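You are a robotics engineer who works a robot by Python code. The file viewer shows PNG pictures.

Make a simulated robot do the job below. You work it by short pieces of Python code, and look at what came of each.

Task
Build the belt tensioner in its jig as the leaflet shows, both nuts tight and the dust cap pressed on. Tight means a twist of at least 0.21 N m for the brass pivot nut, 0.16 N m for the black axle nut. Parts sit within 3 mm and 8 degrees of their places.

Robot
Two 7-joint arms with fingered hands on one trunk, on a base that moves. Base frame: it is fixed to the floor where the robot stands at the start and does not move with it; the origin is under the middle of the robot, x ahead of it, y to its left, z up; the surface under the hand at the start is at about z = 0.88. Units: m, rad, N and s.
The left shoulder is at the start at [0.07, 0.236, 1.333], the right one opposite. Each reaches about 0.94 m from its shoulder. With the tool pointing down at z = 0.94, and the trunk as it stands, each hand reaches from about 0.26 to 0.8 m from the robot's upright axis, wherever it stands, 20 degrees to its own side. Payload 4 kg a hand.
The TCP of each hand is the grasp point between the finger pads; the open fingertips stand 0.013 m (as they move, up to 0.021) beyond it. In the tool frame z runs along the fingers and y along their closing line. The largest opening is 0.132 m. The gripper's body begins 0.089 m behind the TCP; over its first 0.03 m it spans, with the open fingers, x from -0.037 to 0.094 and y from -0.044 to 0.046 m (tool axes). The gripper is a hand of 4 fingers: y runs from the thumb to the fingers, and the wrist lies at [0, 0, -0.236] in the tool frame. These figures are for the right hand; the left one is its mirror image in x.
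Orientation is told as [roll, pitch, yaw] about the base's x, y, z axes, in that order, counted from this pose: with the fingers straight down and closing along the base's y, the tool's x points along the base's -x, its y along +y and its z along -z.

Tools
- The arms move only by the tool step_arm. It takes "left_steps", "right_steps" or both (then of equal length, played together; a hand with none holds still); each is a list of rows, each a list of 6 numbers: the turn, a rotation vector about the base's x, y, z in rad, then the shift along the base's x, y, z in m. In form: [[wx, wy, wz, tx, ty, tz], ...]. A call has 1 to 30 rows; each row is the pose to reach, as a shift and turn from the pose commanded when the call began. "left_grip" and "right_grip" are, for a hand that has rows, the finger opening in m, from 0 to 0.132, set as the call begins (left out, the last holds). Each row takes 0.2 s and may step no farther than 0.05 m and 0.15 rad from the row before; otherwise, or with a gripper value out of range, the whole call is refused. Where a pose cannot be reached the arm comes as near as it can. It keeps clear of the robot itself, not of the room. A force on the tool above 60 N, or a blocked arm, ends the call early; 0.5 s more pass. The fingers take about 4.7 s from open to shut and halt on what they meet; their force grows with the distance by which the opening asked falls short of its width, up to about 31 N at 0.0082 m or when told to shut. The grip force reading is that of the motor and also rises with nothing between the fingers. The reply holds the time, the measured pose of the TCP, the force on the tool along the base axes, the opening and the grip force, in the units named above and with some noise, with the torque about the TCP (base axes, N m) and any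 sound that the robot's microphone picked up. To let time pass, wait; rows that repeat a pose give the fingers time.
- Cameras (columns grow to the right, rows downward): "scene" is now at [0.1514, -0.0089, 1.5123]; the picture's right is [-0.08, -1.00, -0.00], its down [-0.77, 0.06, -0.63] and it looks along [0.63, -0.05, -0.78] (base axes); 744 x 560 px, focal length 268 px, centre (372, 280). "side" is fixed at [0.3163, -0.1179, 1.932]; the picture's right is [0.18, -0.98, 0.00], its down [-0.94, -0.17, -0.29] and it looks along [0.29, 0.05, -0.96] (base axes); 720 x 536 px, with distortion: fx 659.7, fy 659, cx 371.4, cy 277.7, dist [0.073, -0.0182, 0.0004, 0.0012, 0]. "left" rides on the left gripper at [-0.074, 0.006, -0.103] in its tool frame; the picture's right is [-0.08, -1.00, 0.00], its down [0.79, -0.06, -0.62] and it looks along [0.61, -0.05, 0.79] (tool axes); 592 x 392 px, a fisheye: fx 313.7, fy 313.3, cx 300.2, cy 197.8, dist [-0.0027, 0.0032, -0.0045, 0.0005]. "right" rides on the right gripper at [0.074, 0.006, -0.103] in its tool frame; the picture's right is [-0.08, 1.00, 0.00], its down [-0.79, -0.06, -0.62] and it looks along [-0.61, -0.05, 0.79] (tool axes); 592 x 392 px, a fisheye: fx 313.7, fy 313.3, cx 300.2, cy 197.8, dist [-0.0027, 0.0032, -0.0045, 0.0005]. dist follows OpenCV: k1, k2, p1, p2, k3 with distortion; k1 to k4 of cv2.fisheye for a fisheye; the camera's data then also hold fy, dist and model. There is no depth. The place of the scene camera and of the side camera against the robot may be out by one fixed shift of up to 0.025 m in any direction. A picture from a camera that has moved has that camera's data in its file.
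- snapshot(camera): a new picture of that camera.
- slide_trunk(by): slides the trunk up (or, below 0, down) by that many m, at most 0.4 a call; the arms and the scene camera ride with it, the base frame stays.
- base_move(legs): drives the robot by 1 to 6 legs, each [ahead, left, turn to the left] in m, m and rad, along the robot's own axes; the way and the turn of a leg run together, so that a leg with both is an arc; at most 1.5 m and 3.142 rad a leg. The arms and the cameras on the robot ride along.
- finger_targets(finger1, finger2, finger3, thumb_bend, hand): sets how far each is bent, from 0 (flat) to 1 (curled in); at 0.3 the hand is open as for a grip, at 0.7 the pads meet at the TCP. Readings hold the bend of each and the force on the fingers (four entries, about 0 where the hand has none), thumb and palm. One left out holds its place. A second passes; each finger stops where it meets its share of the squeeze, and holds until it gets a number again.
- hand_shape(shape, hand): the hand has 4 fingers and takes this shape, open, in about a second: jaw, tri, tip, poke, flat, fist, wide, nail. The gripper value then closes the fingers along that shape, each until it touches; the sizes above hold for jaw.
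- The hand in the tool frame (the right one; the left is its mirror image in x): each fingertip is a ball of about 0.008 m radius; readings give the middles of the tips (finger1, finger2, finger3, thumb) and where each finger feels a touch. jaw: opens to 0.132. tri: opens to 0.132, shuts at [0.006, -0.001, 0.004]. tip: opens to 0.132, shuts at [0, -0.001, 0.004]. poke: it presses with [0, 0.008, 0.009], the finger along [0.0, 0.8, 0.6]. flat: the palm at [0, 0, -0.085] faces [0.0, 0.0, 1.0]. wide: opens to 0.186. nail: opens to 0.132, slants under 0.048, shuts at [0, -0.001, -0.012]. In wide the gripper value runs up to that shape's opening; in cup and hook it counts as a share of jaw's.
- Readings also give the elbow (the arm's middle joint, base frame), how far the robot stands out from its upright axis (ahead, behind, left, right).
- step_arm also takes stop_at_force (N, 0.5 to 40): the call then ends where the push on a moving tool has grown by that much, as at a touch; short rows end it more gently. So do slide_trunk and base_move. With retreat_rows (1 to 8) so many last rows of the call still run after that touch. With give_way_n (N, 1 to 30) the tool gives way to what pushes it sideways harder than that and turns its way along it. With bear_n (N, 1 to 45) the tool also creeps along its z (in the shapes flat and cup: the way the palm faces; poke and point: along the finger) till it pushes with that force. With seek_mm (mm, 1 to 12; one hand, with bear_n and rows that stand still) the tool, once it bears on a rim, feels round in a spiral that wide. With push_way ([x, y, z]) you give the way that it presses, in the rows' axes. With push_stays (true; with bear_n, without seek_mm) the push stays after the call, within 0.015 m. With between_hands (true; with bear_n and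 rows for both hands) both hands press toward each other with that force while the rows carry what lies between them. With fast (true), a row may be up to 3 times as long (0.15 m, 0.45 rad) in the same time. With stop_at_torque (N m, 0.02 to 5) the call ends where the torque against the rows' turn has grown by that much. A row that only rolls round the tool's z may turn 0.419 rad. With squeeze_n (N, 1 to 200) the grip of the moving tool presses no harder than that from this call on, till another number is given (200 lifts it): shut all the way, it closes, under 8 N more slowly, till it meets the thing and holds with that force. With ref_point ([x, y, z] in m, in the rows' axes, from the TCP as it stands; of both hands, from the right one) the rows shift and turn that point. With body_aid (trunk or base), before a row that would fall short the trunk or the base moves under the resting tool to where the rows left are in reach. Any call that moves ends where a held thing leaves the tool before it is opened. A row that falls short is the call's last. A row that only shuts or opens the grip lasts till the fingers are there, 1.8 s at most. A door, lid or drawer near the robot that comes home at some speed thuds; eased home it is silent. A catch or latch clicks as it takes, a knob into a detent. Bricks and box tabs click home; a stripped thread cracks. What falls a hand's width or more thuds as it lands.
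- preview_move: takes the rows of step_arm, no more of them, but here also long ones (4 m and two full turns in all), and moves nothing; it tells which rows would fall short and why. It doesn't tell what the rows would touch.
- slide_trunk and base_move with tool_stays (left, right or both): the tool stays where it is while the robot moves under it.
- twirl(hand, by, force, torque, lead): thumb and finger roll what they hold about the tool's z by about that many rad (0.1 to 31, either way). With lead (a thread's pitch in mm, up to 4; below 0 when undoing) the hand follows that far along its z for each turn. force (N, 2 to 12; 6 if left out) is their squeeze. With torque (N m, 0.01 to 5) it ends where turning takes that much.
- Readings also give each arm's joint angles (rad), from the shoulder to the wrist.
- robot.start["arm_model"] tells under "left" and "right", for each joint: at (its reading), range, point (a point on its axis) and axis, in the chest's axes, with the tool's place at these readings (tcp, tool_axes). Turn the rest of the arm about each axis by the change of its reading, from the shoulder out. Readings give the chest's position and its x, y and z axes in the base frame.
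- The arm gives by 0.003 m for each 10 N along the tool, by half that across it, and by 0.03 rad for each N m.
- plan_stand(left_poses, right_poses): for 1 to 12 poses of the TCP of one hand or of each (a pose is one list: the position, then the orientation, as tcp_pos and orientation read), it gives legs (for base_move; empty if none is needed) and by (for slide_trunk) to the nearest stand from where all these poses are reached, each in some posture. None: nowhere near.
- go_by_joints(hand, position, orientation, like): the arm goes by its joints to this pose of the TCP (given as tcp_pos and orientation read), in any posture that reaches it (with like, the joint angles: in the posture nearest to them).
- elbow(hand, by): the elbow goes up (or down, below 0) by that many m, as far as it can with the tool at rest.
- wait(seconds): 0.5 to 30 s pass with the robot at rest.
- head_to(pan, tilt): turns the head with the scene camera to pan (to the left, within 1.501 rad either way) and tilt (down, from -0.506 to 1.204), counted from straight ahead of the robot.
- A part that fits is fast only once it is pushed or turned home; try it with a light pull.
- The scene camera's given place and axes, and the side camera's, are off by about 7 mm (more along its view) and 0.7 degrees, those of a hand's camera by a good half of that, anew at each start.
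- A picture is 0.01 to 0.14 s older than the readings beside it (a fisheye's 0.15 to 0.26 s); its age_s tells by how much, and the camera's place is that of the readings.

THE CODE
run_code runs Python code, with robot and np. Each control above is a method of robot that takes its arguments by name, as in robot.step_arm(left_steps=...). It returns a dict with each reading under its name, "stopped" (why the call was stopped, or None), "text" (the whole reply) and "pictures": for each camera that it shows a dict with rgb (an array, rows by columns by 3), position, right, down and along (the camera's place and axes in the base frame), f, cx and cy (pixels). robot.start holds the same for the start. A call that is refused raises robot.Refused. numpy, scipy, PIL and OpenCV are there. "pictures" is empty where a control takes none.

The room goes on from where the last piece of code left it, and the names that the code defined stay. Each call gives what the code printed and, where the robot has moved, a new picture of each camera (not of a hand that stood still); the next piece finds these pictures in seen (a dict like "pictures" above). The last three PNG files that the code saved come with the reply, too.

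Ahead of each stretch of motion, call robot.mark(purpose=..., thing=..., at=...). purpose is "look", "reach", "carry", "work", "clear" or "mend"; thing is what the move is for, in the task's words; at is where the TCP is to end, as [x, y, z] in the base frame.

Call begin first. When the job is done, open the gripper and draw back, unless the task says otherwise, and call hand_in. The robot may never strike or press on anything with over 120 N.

Request:
begin()

```text
The code runs in /workdir/runs/start0.
time_s: 0.0
left_tcp_pos: [0.4728, 0.1119, 1.1396]
left_orientation: [0.0, 0.002, -0.001]
left_contact_force: [-0.2, 0.2, -0.8]
left_wrist_torque: [0.01, -0.02, 0.02]
left_finger_gap: 0.1318
left_gripper_force: 0.0
left_shape: jaw
left_bend: [0.3, 0.3, 0.3, 0.3]
left_finger forces: [0.1, 0.0, 0.0, 0.0, 0.0, 0.1]
left_fingertips: [[-0.0236, 0.0743, 0.005], [-0.0001, 0.0746, 0.0056], [0.0237, 0.0743, 0.0056], [-0.0003, -0.0757, 0.004]]
left_joint angles: [2.246, 0.449, -2.047, 1.984, -1.183, 0.487, -1.655]
left_elbow: [0.3305, 0.3633, 1.5244]
right_tcp_pos: [0.3967, -0.2808, 1.2031]
right_orientation: [0.0, -0.001, -0.002]
right_contact_force: [0.8, 0.1, 0.2]
right_wrist_torque: [-0.03, 0.02, 0.01]
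right_finger_gap: 0.1321
right_gripper_force: 0.1
right_shape: jaw
right_bend: [0.3, 0.3, 0.3, 0.3]
right_finger forces: [0.0, 0.0, 0.1, 0.1, 0.0, 0.1]
right_fingertips: [[0.0232, 0.0739, 0.0049], [0.0002, 0.0738, 0.0052], [-0.023, 0.0736, 0.0051], [0.0005, -0.0754, 0.0039]]
right_joint angles: [-0.267, 2.372, 0.578, 2.278, -1.121, 0.668, 1.215]
right_elbow: [0.1671, -0.4656, 1.5793]
trunk travel left (down, up): [-0.812, 0.128]
robot x, y, heading: [-0.0018, -0.0007, -0.002]
stands out: [0.573, 0.288, 0.435, 0.547]
chest position: [0.0039, -0.0009, 1.3338]
chest axes: [[1.0, 0.0, -0.003], [0.0, 1.0, 0.0006], [0.003, -0.0006, 1.0]]
head pan, tilt: [-0.082, 0.887]
at 0 s; pictures: scene, right, left, side
```

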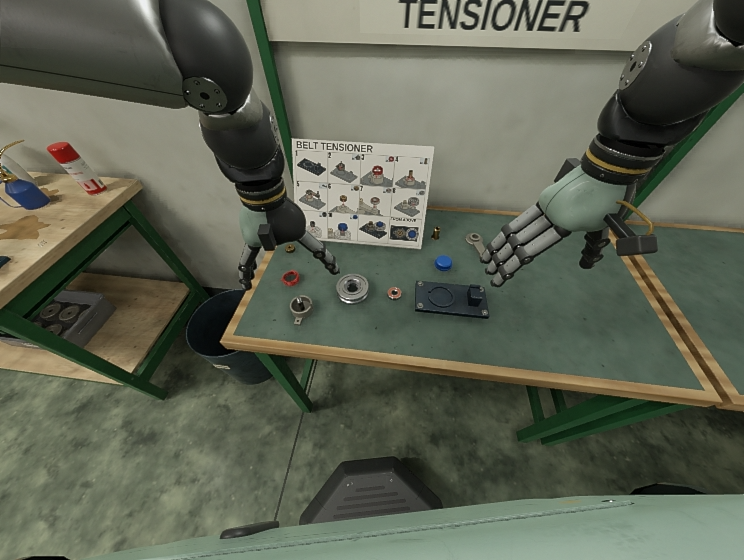

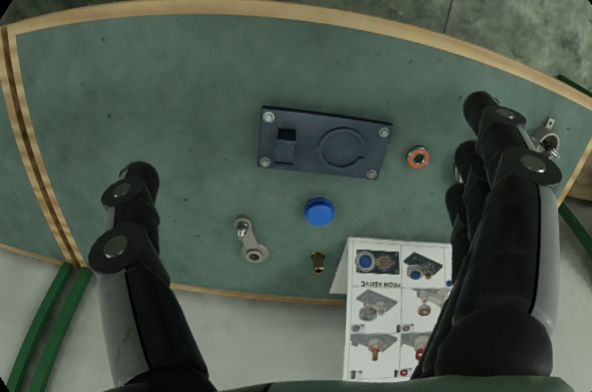

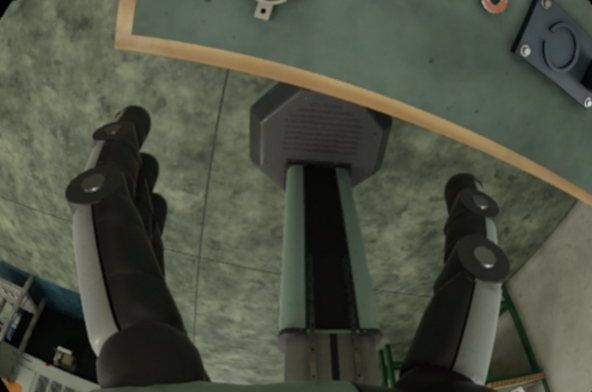

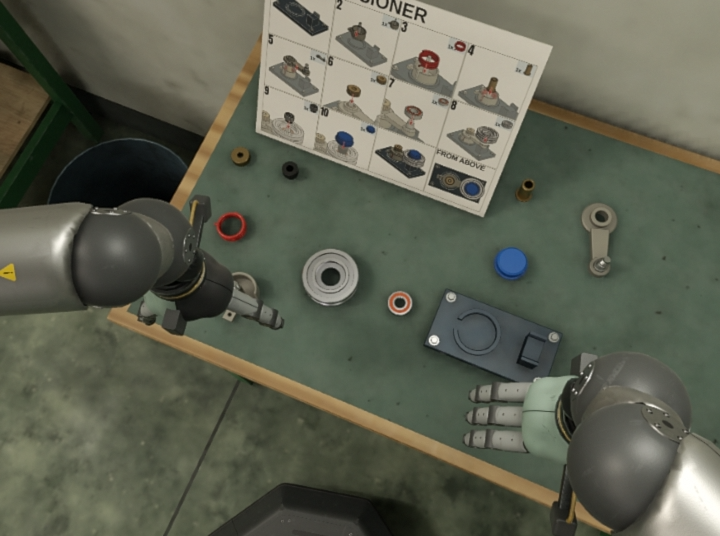

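```python
from PIL import Image
import cv2, pprint
P=robot.start['pictures']
for k,v in P.items():
    print(k,{a:b for a,b in v.items() if a!='rgb'}, v['rgb'].shape)
print([k for k in robot.start.keys()])
pprint.pprint(robot.start['arm_model'])
def crop(img,x0,y0,x1,y1,s,name):
    c=img[y0:y1,x0:x1]
    c=cv2.resize(c,None,fx=s,fy=s,interpolation=cv2.INTER_CUBIC)
    Image.fromarray(c).save(name)
crop(P['side']['rgb'],245,0,560,225,4,'a.png')
crop(P['scene']['rgb'],285,130,445,255,8,'b.png')
crop(np.ascontiguousarray(P['right']['rgb'][::-1,::-1]),120,0,380,300,4,'c.png')
```

```text
scene {'position': array([ 0.1514, -0.0089,  1.5123]), 'right': array([-8.200e-02, -9.966e-01, -4.000e-04]), 'down': array([-0.7737,  0.0639, -0.6303]), 'along': array([ 0.6282, -0.0514, -0.7764]), 'f': 268.0, 'cx': 372.0, 'cy': 280.0, 'age_s': 0.014} (560, 744, 3)
right {'position': array([ 0.323 , -0.2755,  1.3047]), 'right': array([0.0782, 0.9969, 0.001 ]), 'down': array([ 0.7857, -0.0623,  0.6155]), 'along': array([ 0.6136, -0.0473, -0.7882]), 'f': 313.7, 'cx': 300.2, 'cy': 197.8, 'fy': 313.3, 'dist': array([-0.0027,  0.0032, -0.0045,  0.0005]), 'model': 'fisheye', 'age_s': 0.217} (392, 592, 3)
left {'position': array([0.5458, 0.1168, 1.2419]), 'right': array([ 7.82e-02, -9.97e-01, -3.00e-04]), 'down': array([-0.7844, -0.0617,  0.6172]), 'along': array([-0.6154, -0.048 , -0.7868]), 'f': 313.7, 'cx': 300.2, 'cy': 197.8, 'fy': 313.3, 'dist': array([-0.0027,  0.0032, -0.0045,  0.0005]), 'model': 'fisheye', 'age_s': 0.203} (392, 592, 3)
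side {'position': array([ 0.3163, -0.1179,  1.932 ]), 'right': array([ 0.1755, -0.9845,  0.    ]), 'down': array([-0.9415, -0.1678, -0.2921]), 'along': array([ 0.2876,  0.0513, -0.9564]), 'f': 659.7, 'cx': 371.4, 'cy': 277.7, 'fy': 659.0, 'dist': array([ 0.073 , -0.0182,  0.0004,  0.0012,  0.    ]), 'model': 'radial', 'age_s': 0.032} (536, 720, 3)
['stopped', 'text', 'time_s', 'left_tcp_pos', 'left_orientation', 'left_contact_force', 'left_wrist_torque', 'left_finger_gap', 'left_gripper_force', 'left_shape', 'left_bend', 'left_finger forces', 'left_fingertips', 'left_joint angles', 'left_elbow', 'right_tcp_pos', 'right_orientation', 'right_contact_force', 'right_wrist_torque', 'right_finger_gap', 'right_gripper_force', 'right_shape', 'right_bend', 'right_finger forces', 'right_fingertips', 'right_joint angles', 'right_elbow', 'trunk travel left (down, up)', 'robot x, y, heading', 'stands out', 'chest position', 'chest axes', 'head pan, tilt', 'pictures', 'arm_model']
{'left': {'at': [2.24676,
                 0.44803,
                 -2.04657,
                 1.98409,
                 -1.18403,
                 0.4873,
                 -1.65527],
          'axis': [[0.0, -1.0, 0.0006],
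                   [-0.6279, 0.0005, 0.7783],
                   [-0.7014, -0.4336, -0.5657],
                   [0.4038, 0.4123, -0.8167],
                   [-0.8783, -0.0752, -0.4722],
                   [-0.0849, 0.9964, -0.0009],
                   [-0.0047, 0.0005, 1.0]],
          'point': [[0.0661, 0.1631, 0.0004],
                    [0.0661, 0.2363, 0.0003],
                    [0.1392, 0.2815, 0.0593],
                    [0.3281, 0.3618, 0.1932],
                    [0.4275, 0.1098, 0.1151],
                    [0.4644, 0.1128, 0.046],
                    [0.4647, 0.1128, -0.009]],
          'range': [[-1.15192, 2.96706],
                    [-0.40143, 2.56563],
                    [-2.56563, 2.56563],
                    [0.03491, 2.51327],
                    [-1.46608, 1.46608],
                    [-2.00713, 2.00713],
                    [-3.00197, 3.00197]],
          'slides': [False, False, False, False, False, False, False],
          'tcp': [0.4655, 0.1127, -0.1904],
          'tool_axes': [[-1.0, -0.0004, -0.0047],
                        [-0.0004, 1.0, -0.0005],
                        [0.0047, -0.0005, -1.0]]},
 'right': {'at': [-0.26634,
                  2.37208,
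                  0.57753,
                  2.27783,
                  -1.12137,
                  0.66898,
                  1.21423],
           'axis': [[0.0, -1.0, 0.0006],
                    [-0.9655, 0.0002, 0.2604],
                    [0.187, -0.6953, 0.6939],
                    [-0.3753, 0.6022, 0.7046],
                    [0.7319, -0.2739, 0.6239],
                    [0.3492, 0.9371, 0.0017],
                    [0.0051, 0.0, -1.0]],
           'point': [[0.0661, -0.1615, 0.0006],
                     [0.0661, -0.2347, 0.0006],
                     [0.0855, -0.3072, 0.0729],
                     [0.1595, -0.4639, 0.2463],
                     [0.3418, -0.2624, 0.1712],
                     [0.3878, -0.2794, 0.1099],
                     [0.388, -0.2794, 0.0549]],
           'range': [[-1.15192, 2.96706],
                     [-0.40143, 2.56563],
                     [-2.56563, 2.56563],
                     [0.03491, 2.51327],
                     [-1.46608, 1.46608],
                     [-2.00713, 2.00713],
                     [-3.00197, 3.00197]],
           'slides': [False, False, False, False, False, False, False],
           'tcp': [0.389, -0.2794, -0.1265],
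           'tool_axes': [[-1.0, 0.0001, -0.0051],
                         [0.0001, 1.0, 0.0],
                         [0.0051, 0.0, -1.0]]}}
at 0 s; pictures: a.png, b.png, c.png
```

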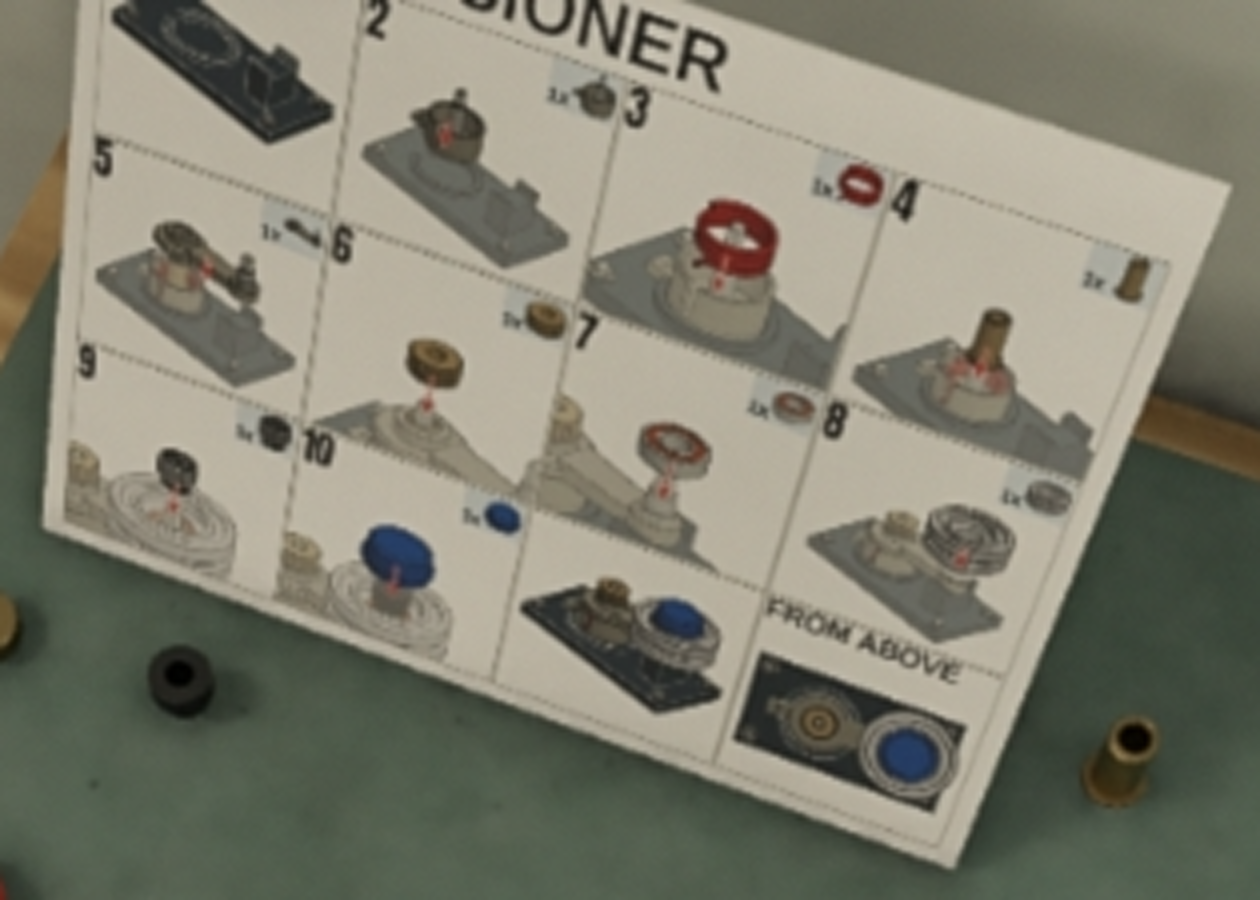

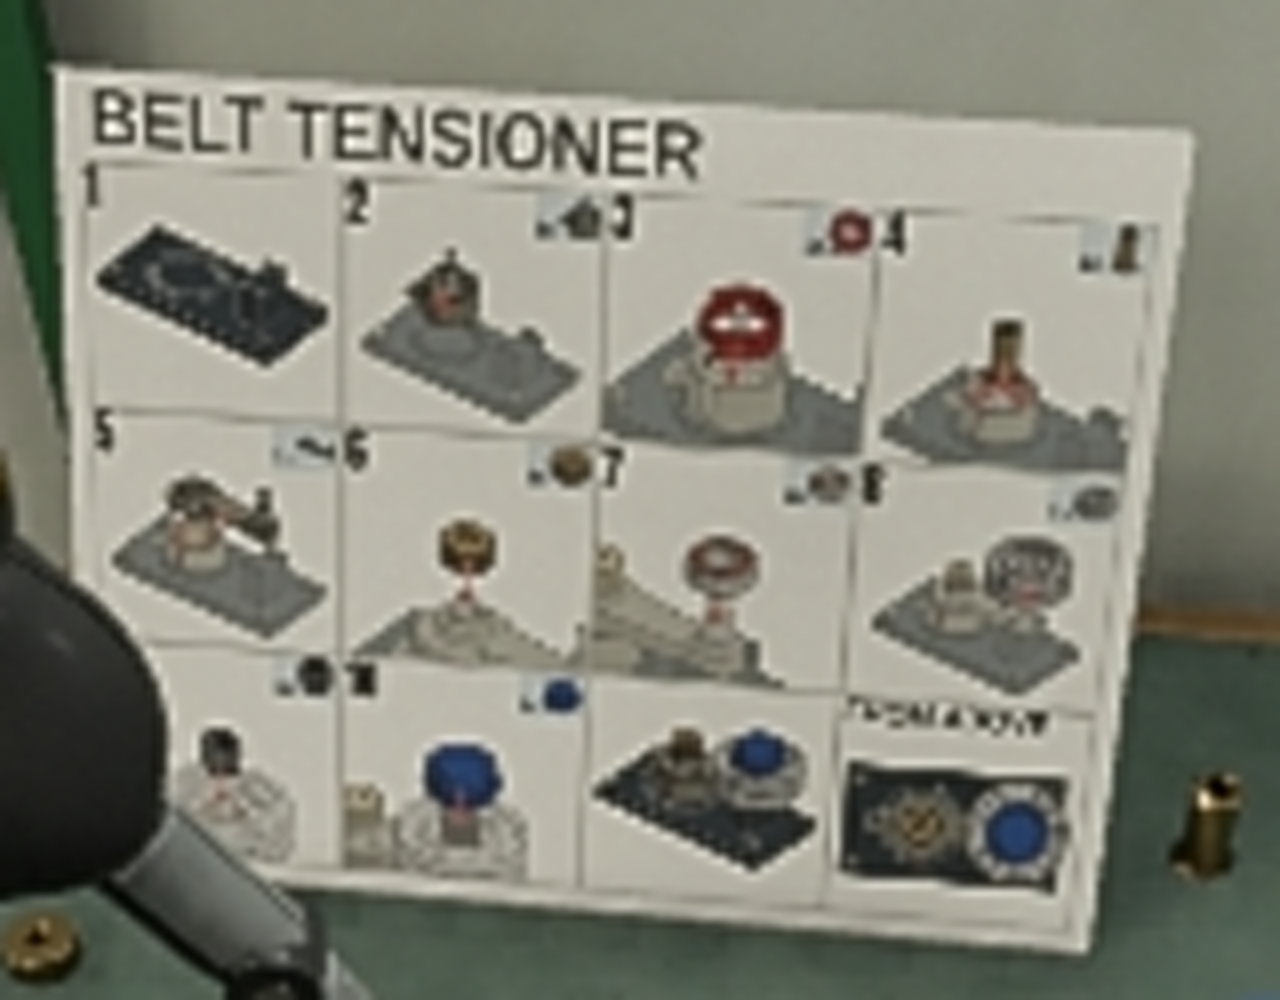

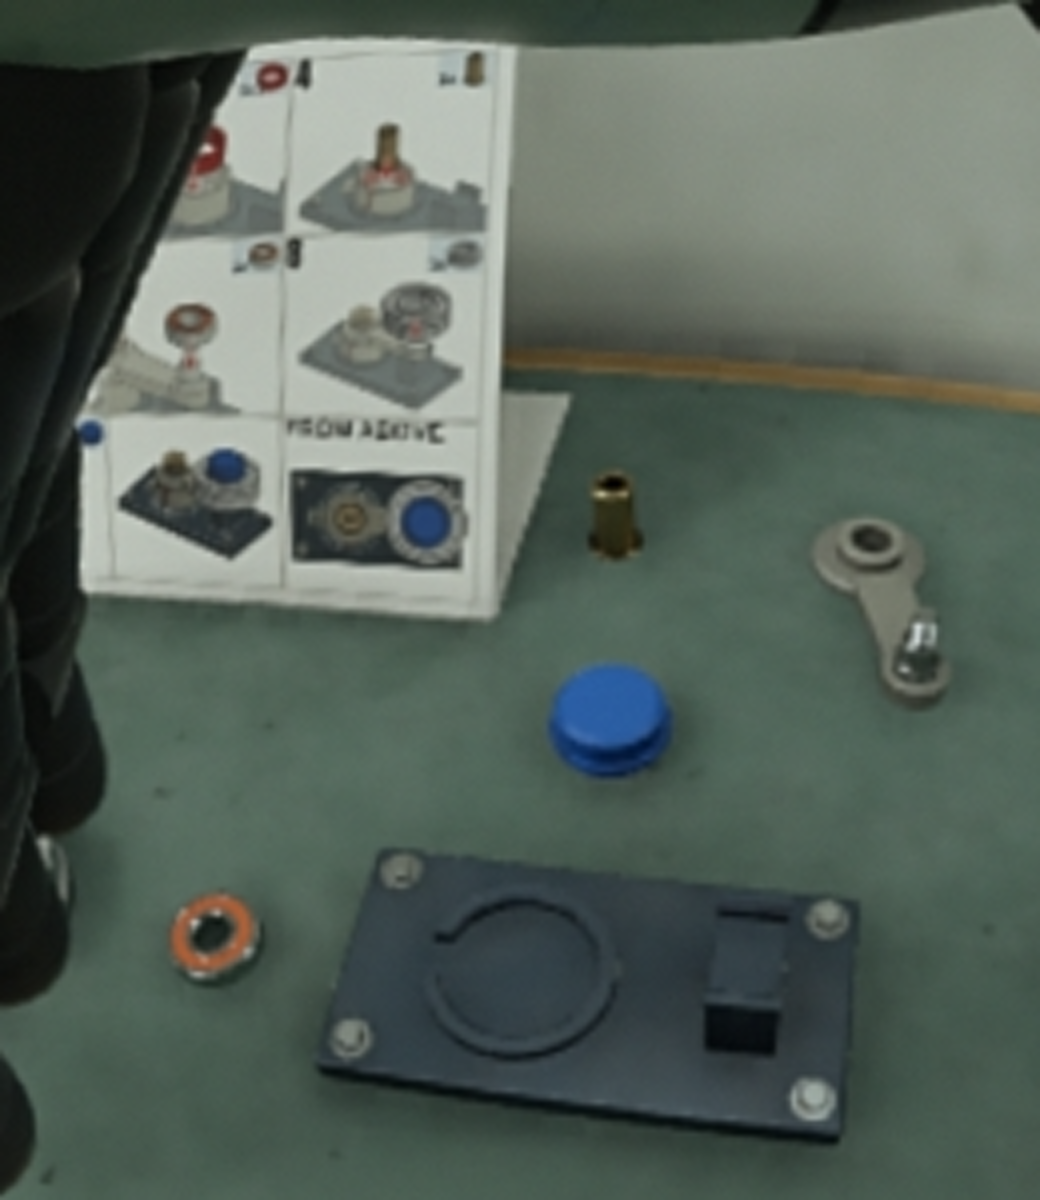

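```python
import time
def snap(cam,n=1):
    ims=[]
    for i in range(n):
        r=robot.snapshot(camera=cam)
        p=r['pictures'][cam]
        ims.append(p['rgb'].astype(np.float32))
    p=dict(p); p['rgb']=np.clip(np.mean(ims,0)+0.5,0,255).astype(np.uint8)
    return p
def proj(c,X):
    X=np.atleast_2d(np.array(X,float))-c['position']
    x=X@c['right'];y=X@c['down'];z=X@c['along']
    m=c.get('model')
    fy=c.get('fy',c['f'])
    if m=='fisheye':
        r=np.hypot(x,y); th=np.arctan2(r,z); k=c['dist']
        td=th*(1+k[0]*th**2+k[1]*th**4+k[2]*th**6+k[3]*th**8)
        a=td*x/np.maximum(r,1e-12); b=td*y/np.maximum(r,1e-12)
    else:
        a=x/z;b=y/z
        if m=='radial':
            k1,k2,p1,p2,k3=c['dist']; r2=a*a+b*b; s=1+k1*r2+k2*r2**2+k3*r2**3
            a,b=a*s+2*p1*a*b+p2*(r2+2*a*a), b*s+p1*(r2+2*b*b)+2*p2*a*b
    return np.stack([c['f']*a+c['cx'],fy*b+c['cy']],1)
def ray(c,u,v):
    fy=c.get('fy',c['f']); m=c.get('model')
    K=np.array([[c['f'],0,c['cx']],[0,fy,c['cy']],[0,0,1.]])
    if m=='fisheye':
        a=(u-c['cx'])/c['f']; b=(v-c['cy'])/fy; td=np.hypot(a,b); th=td;k=c['dist']
        for i in range(20): th=td/(1+k[0]*th**2+k[1]*th**4+k[2]*th**6+k[3]*th**8)
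        d=np.array([np.sin(th)*a/max(td,1e-12),np.sin(th)*b/max(td,1e-12),np.cos(th)])
    elif m=='radial':
        p=cv2.undistortPoints(np.array([[[u,v]]],float),K,np.array(c['dist']))[0,0]; d=np.array([p[0],p[1],1])
    else: d=np.array([(u-c['cx'])/c['f'],(v-c['cy'])/fy,1])
    d=d[0]*c['right']+d[1]*c['down']+d[2]*c['along']
    return d/np.linalg.norm(d)
def onz(c,u,v,z):
    d=ray(c,u,v); return c['position']+d*(z-c['position'][2])/d[2]
def tri(obs):
    A=np.zeros((3,3));b=np.zeros(3);R=[]
    for c,u,v in obs:
        d=ray(c,u,v);M=np.eye(3)-np.outer(d,d);A+=M;b+=M@c['position'];R.append((M,c['position']))
    X=np.linalg.solve(A,b)
    return X,[float(np.linalg.norm(M@(X-p))) for M,p in R]
def zoom(c,x0,y0,x1,y1,s,name,grid=10,pts=None,gain=1.0,gamma=1.0):
    img=c['rgb'] if isinstance(c,dict) else c
    x0=max(0,int(x0));y0=max(0,int(y0));x1=min(img.shape[1],int(x1));y1=min(img.shape[0],int(y1))
    im=cv2.resize(img[y0:y1,x0:x1],None,fx=s,fy=s,interpolation=cv2.INTER_CUBIC)
    if gain!=1 or gamma!=1: im=np.clip(255*(gain*im/255.)**gamma,0,255).astype(np.uint8)
    im=np.ascontiguousarray(im)
    if grid:
        for x in range((x0//grid+1)*grid,x1,grid):
            X=int((x-x0+0.5)*s); cv2.line(im,(X,0),(X,8),(255,255,0),1); cv2.putText(im,str(x),(X-12,20),0,0.4,(255,255,0),1)
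        for y in range((y0//grid+1)*grid,y1,grid):
            Y=int((y-y0+0.5)*s); cv2.line(im,(0,Y),(8,Y),(255,255,0),1); cv2.putText(im,str(y),(10,Y+4),0,0.4,(255,255,0),1)
    if pts is not None:
        for p in pts:
            cv2.circle(im,(int((p[0]-x0+0.5)*s),int((p[1]-y0+0.5)*s)),1,(255,0,255),-1)
    Image.fromarray(im).save(name)
    return im
np.set_printoptions(precision=4,suppress=True,linewidth=160)
t=time.time()
S0={k:snap(k,8) for k in ['scene','side','left','right']}
print(time.time()-t)
zoom(S0['scene'],275,235,415,335,9,'a.png')
zoom(S0['side'],205,135,425,330,6,'b.png')
zoom(S0['side'],415,165,635,390,5,'c.png')
```

```text
22.836153268814087
at 0 s; pictures: a.png, b.png, c.png
```

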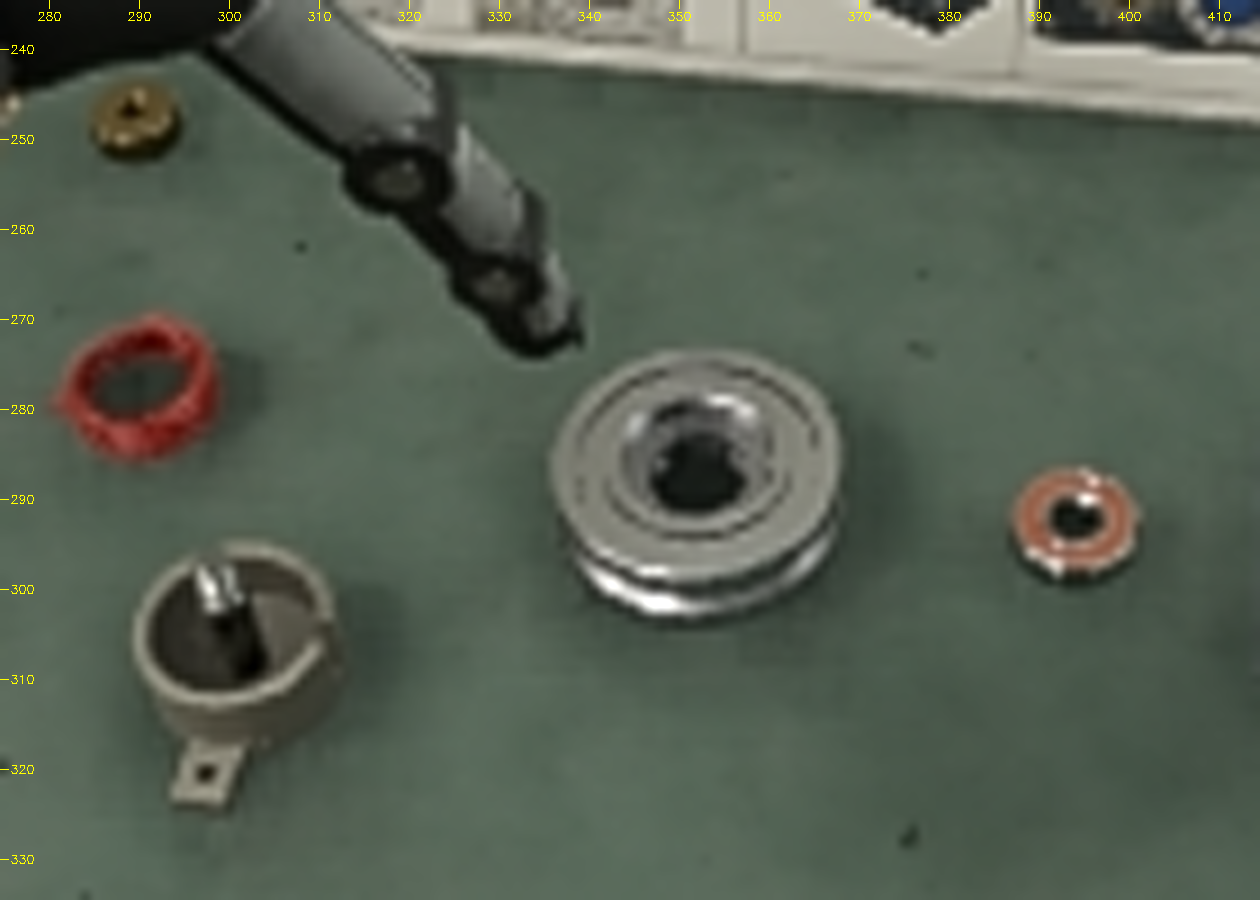

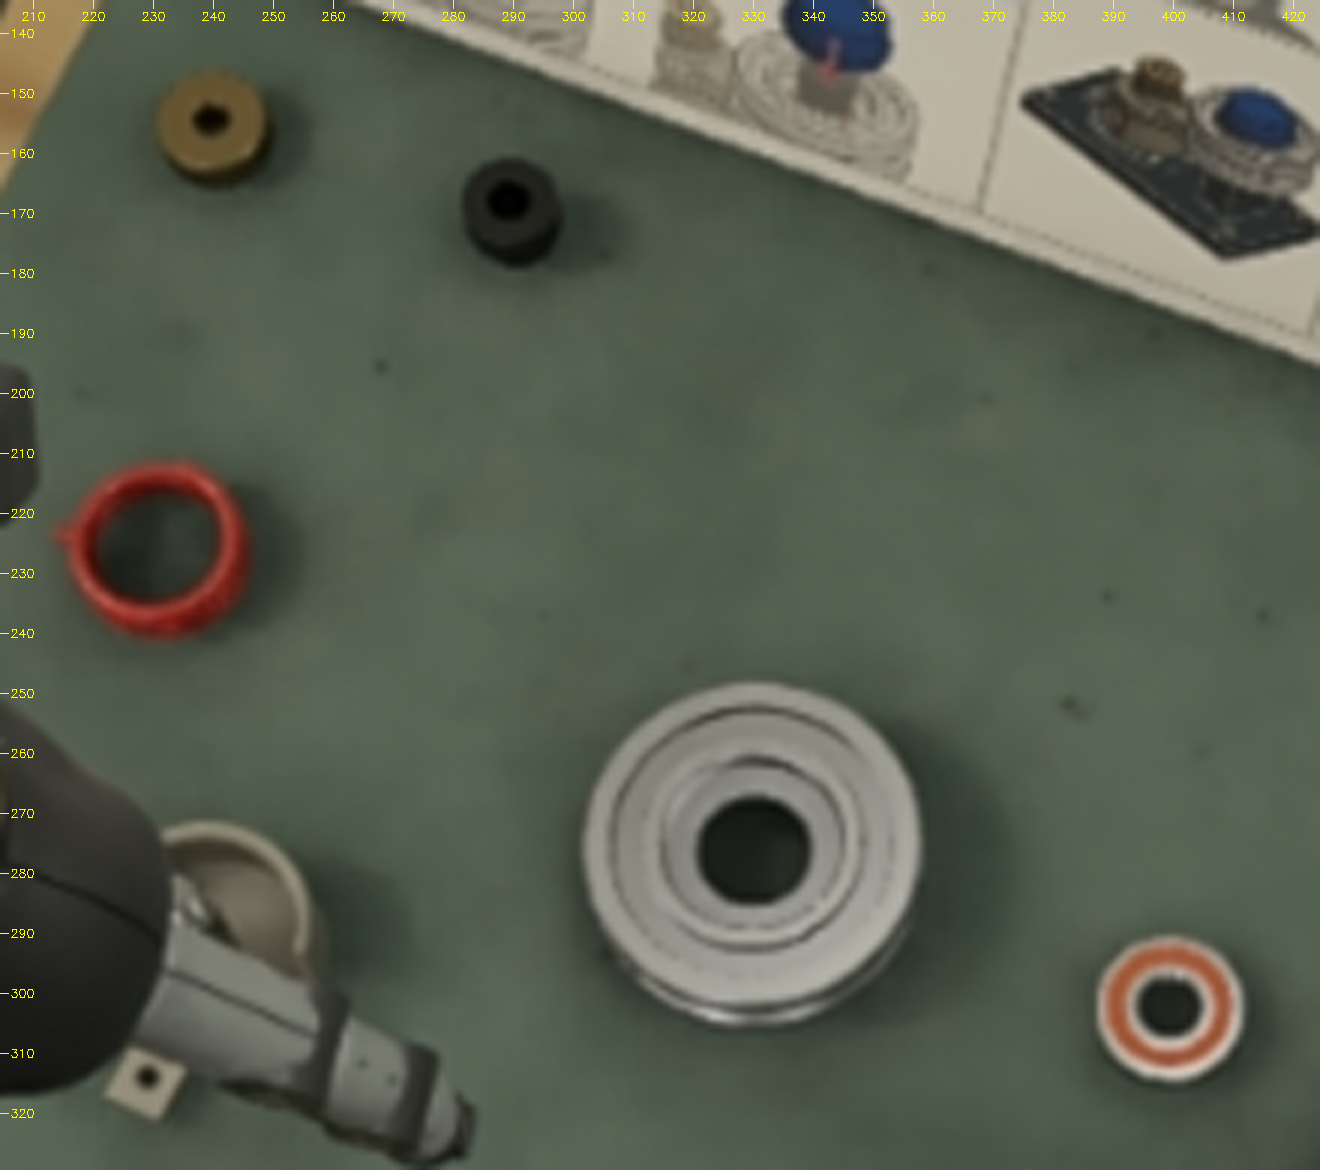

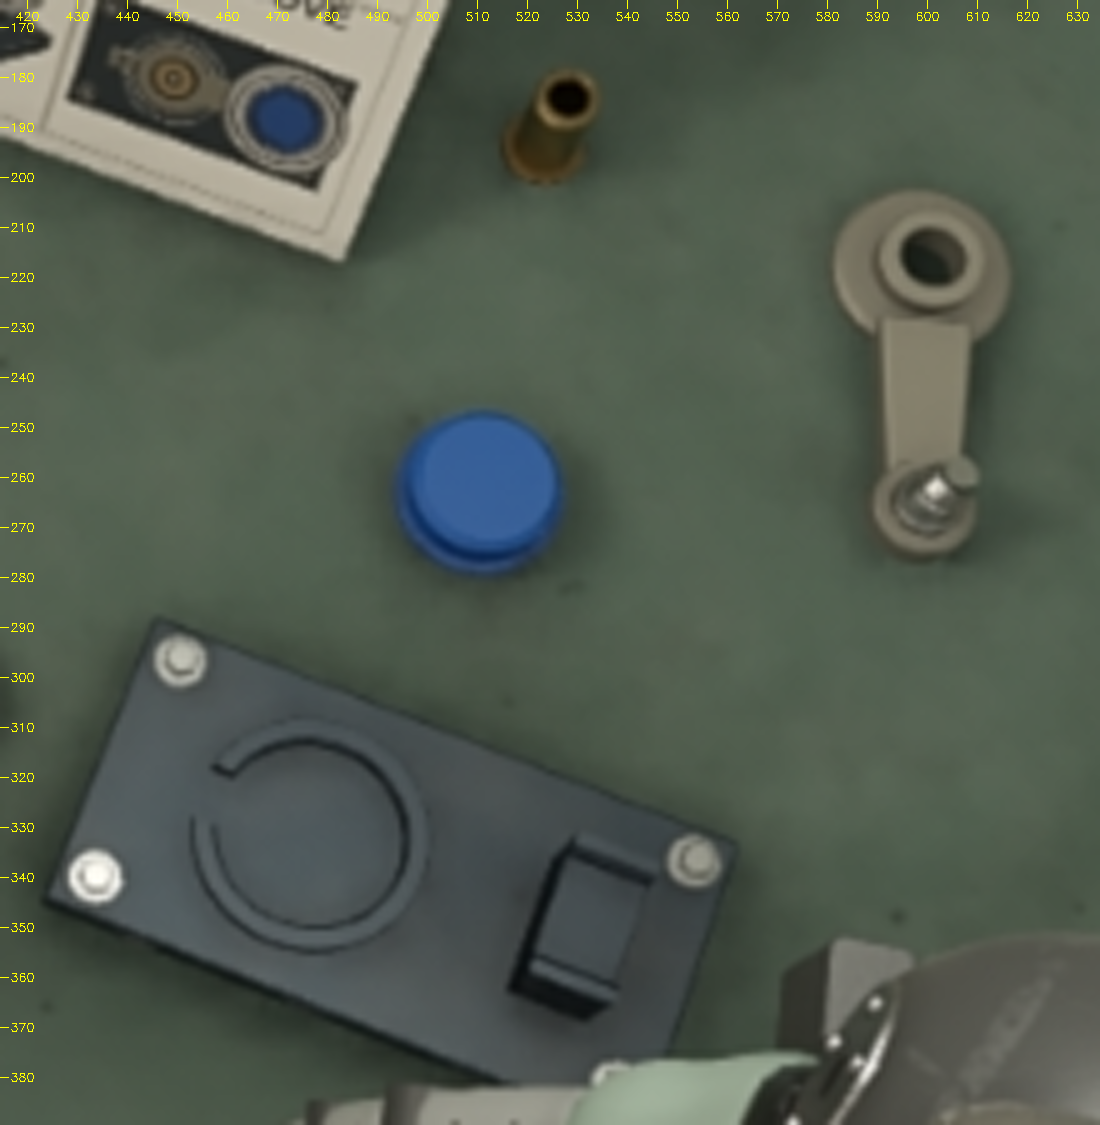

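```python
zoom(S0['side'],325,0,475,100,9,'a.png',grid=0,gain=1.2)
zoom(S0['side'],260,30,380,145,10,'b.png',grid=0,gain=1.2)
zoom(S0['side'],365,55,545,220,7,'c.png',grid=0,gain=1.2)
```

```text
at 0 s; pictures: a.png, b.png, c.png
```

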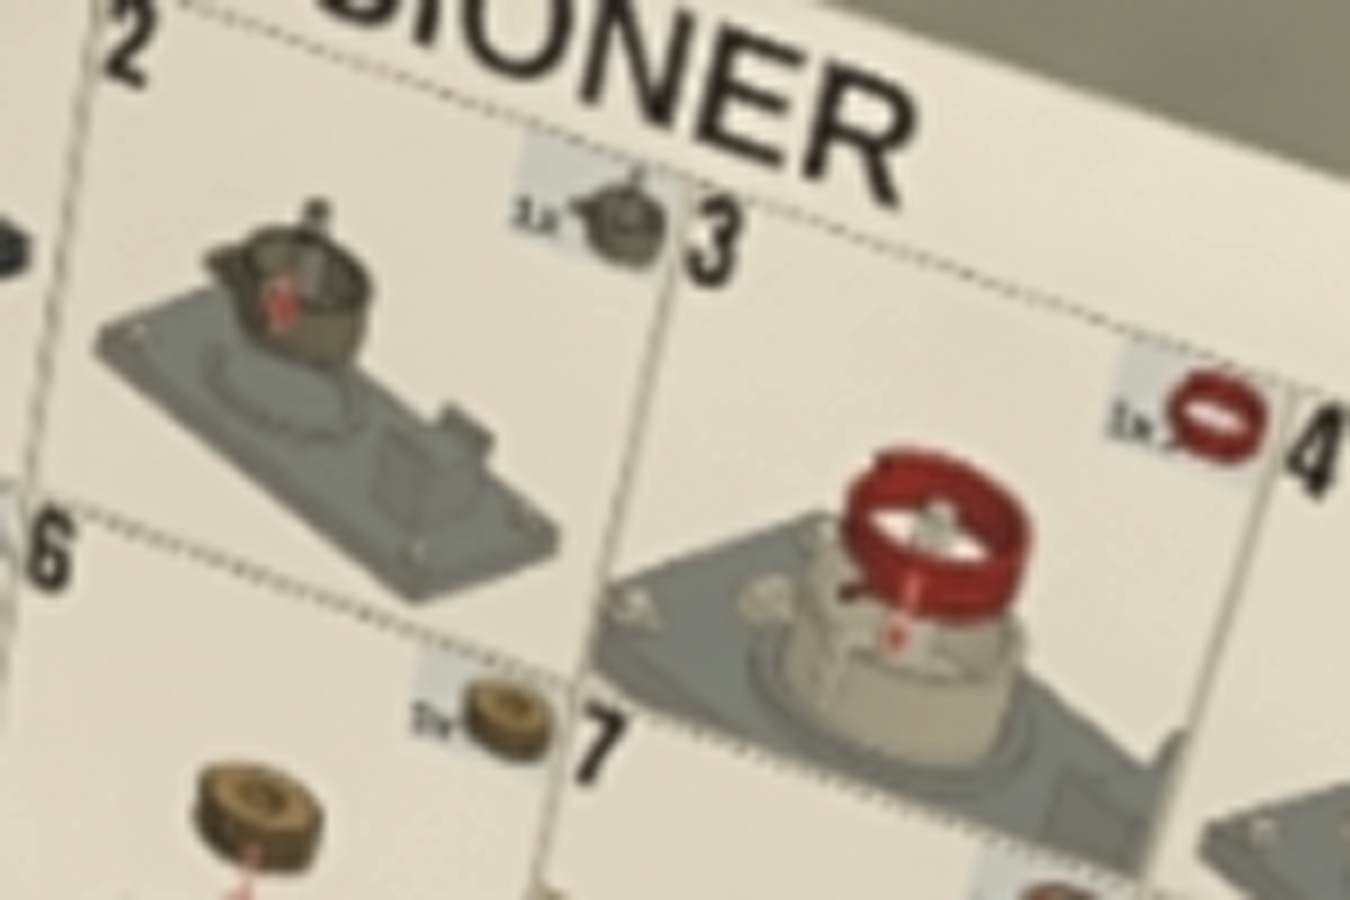

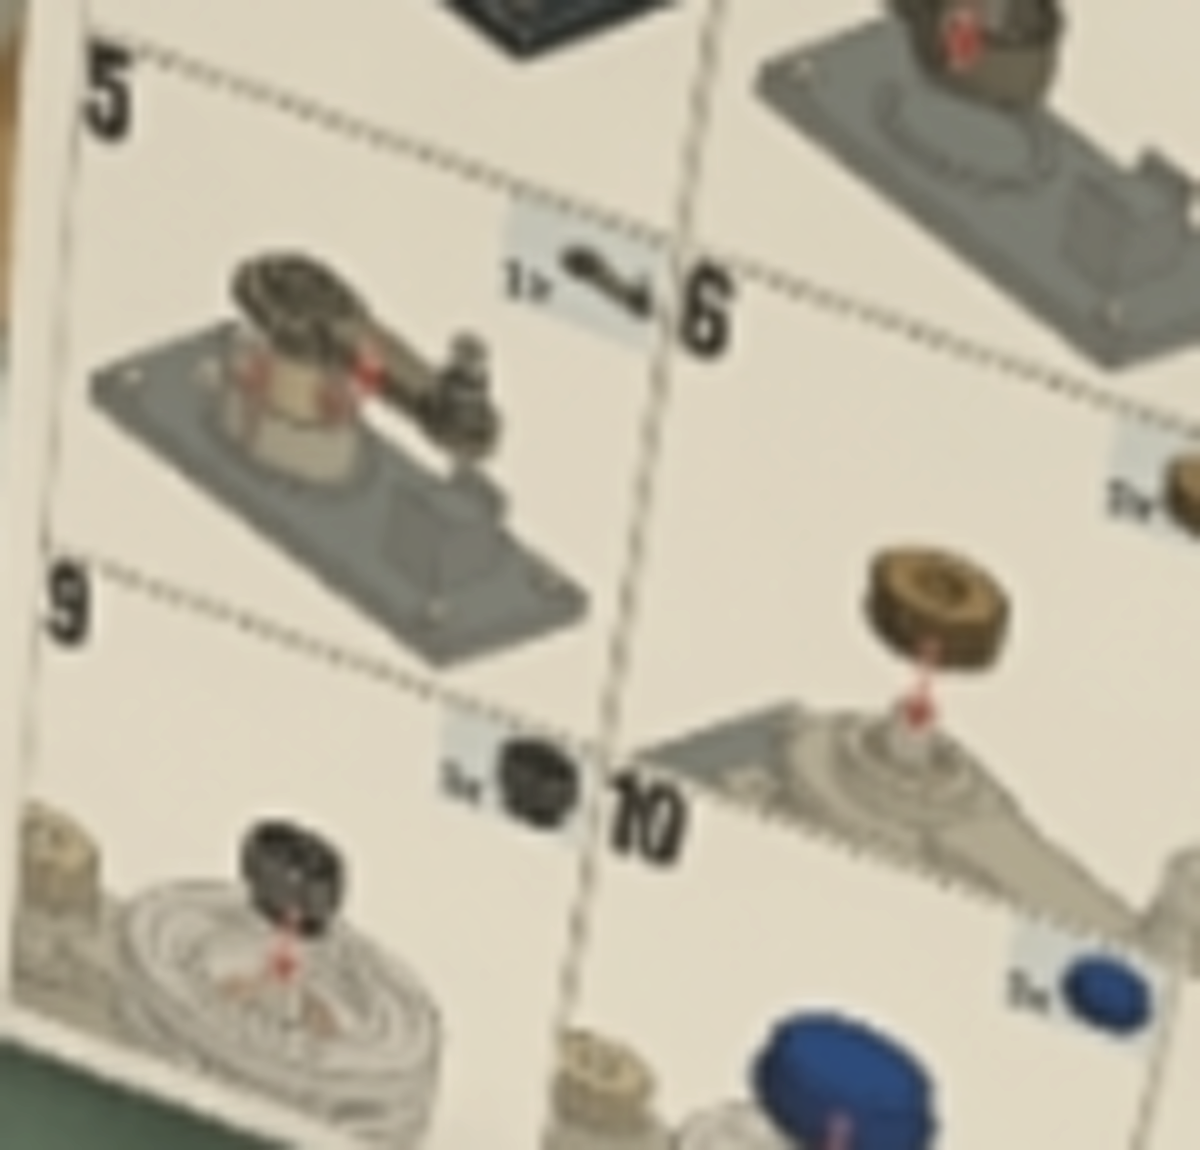

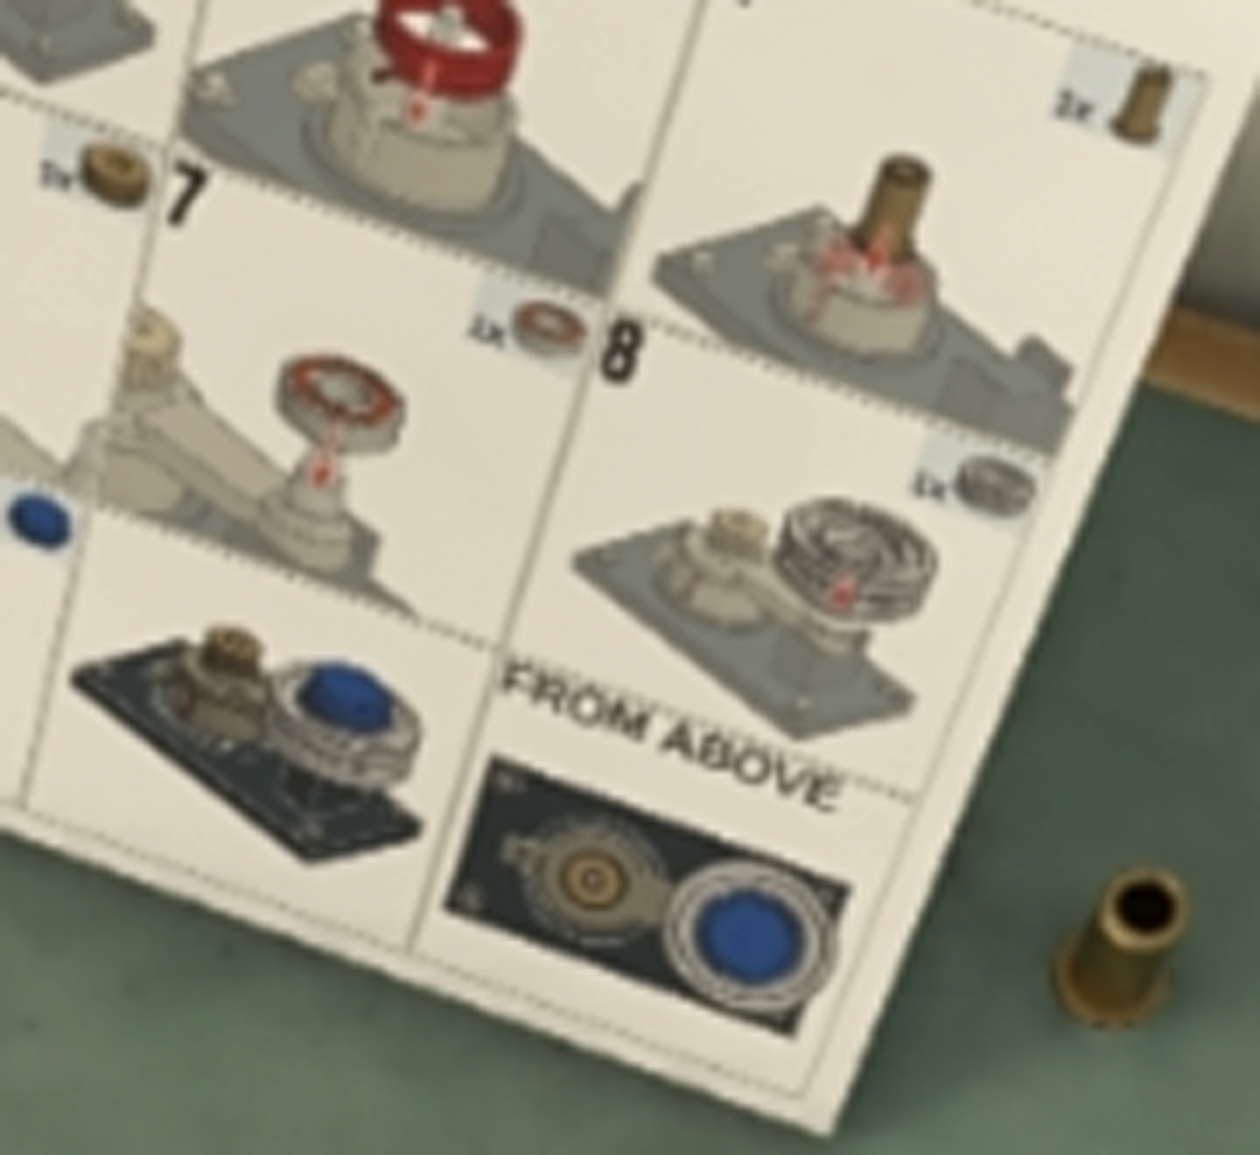

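```python
zoom(S0['scene'],405,218,505,325,10,'a.png')
zoom(S0['right'],220,95,440,285,6,'b.png')
zoom(S0['left'],470,0,592,120,8,'c.png')
for n,(u,v,z) in dict(b1=(450.3,296.5,.892),b2=(433.5,339.7,.892),b3=(553.2,336.5,.892),ring=(476.5,331.6,.895),bear=(399.3,302.3,.89),pul=(329.8,275.5,.90),spr=(230.5,225,.895),bn=(239.7,154.2,.89),kn=(289.2,168,.895),bush=(523,193.5,.88),cap=(511.5,260,.895),hub=(601.3,215.8,.895),axle=(599.3,266,.89),tab=(229,314,.885),hous=(238.5,289,.91)).items():
    print(n,onz(S0['side'],u,v,z))
```

```text
b1 [ 0.62   -0.1945  0.892 ]
b2 [ 0.5443 -0.1781  0.892 ]
b3 [ 0.5833 -0.3646  0.892 ]
ring [ 0.5688 -0.2435  0.895 ]
bear [ 0.5963 -0.1142  0.89  ]
pul [0.6184 0.0052 0.9   ]
spr [0.6778 0.187  0.895 ]
bn [0.8112 0.2036 0.89  ]
kn [0.7984 0.1123 0.895 ]
bush [ 0.8283 -0.2922  0.88  ]
cap [ 0.6988 -0.2846  0.895 ]
hub [ 0.8026 -0.4222  0.895 ]
axle [ 0.7153 -0.4275  0.89  ]
tab [0.5296 0.1556 0.885 ]
hous [0.5674 0.144  0.91  ]
at 0 s; pictures: a.png, b.png, c.png
```

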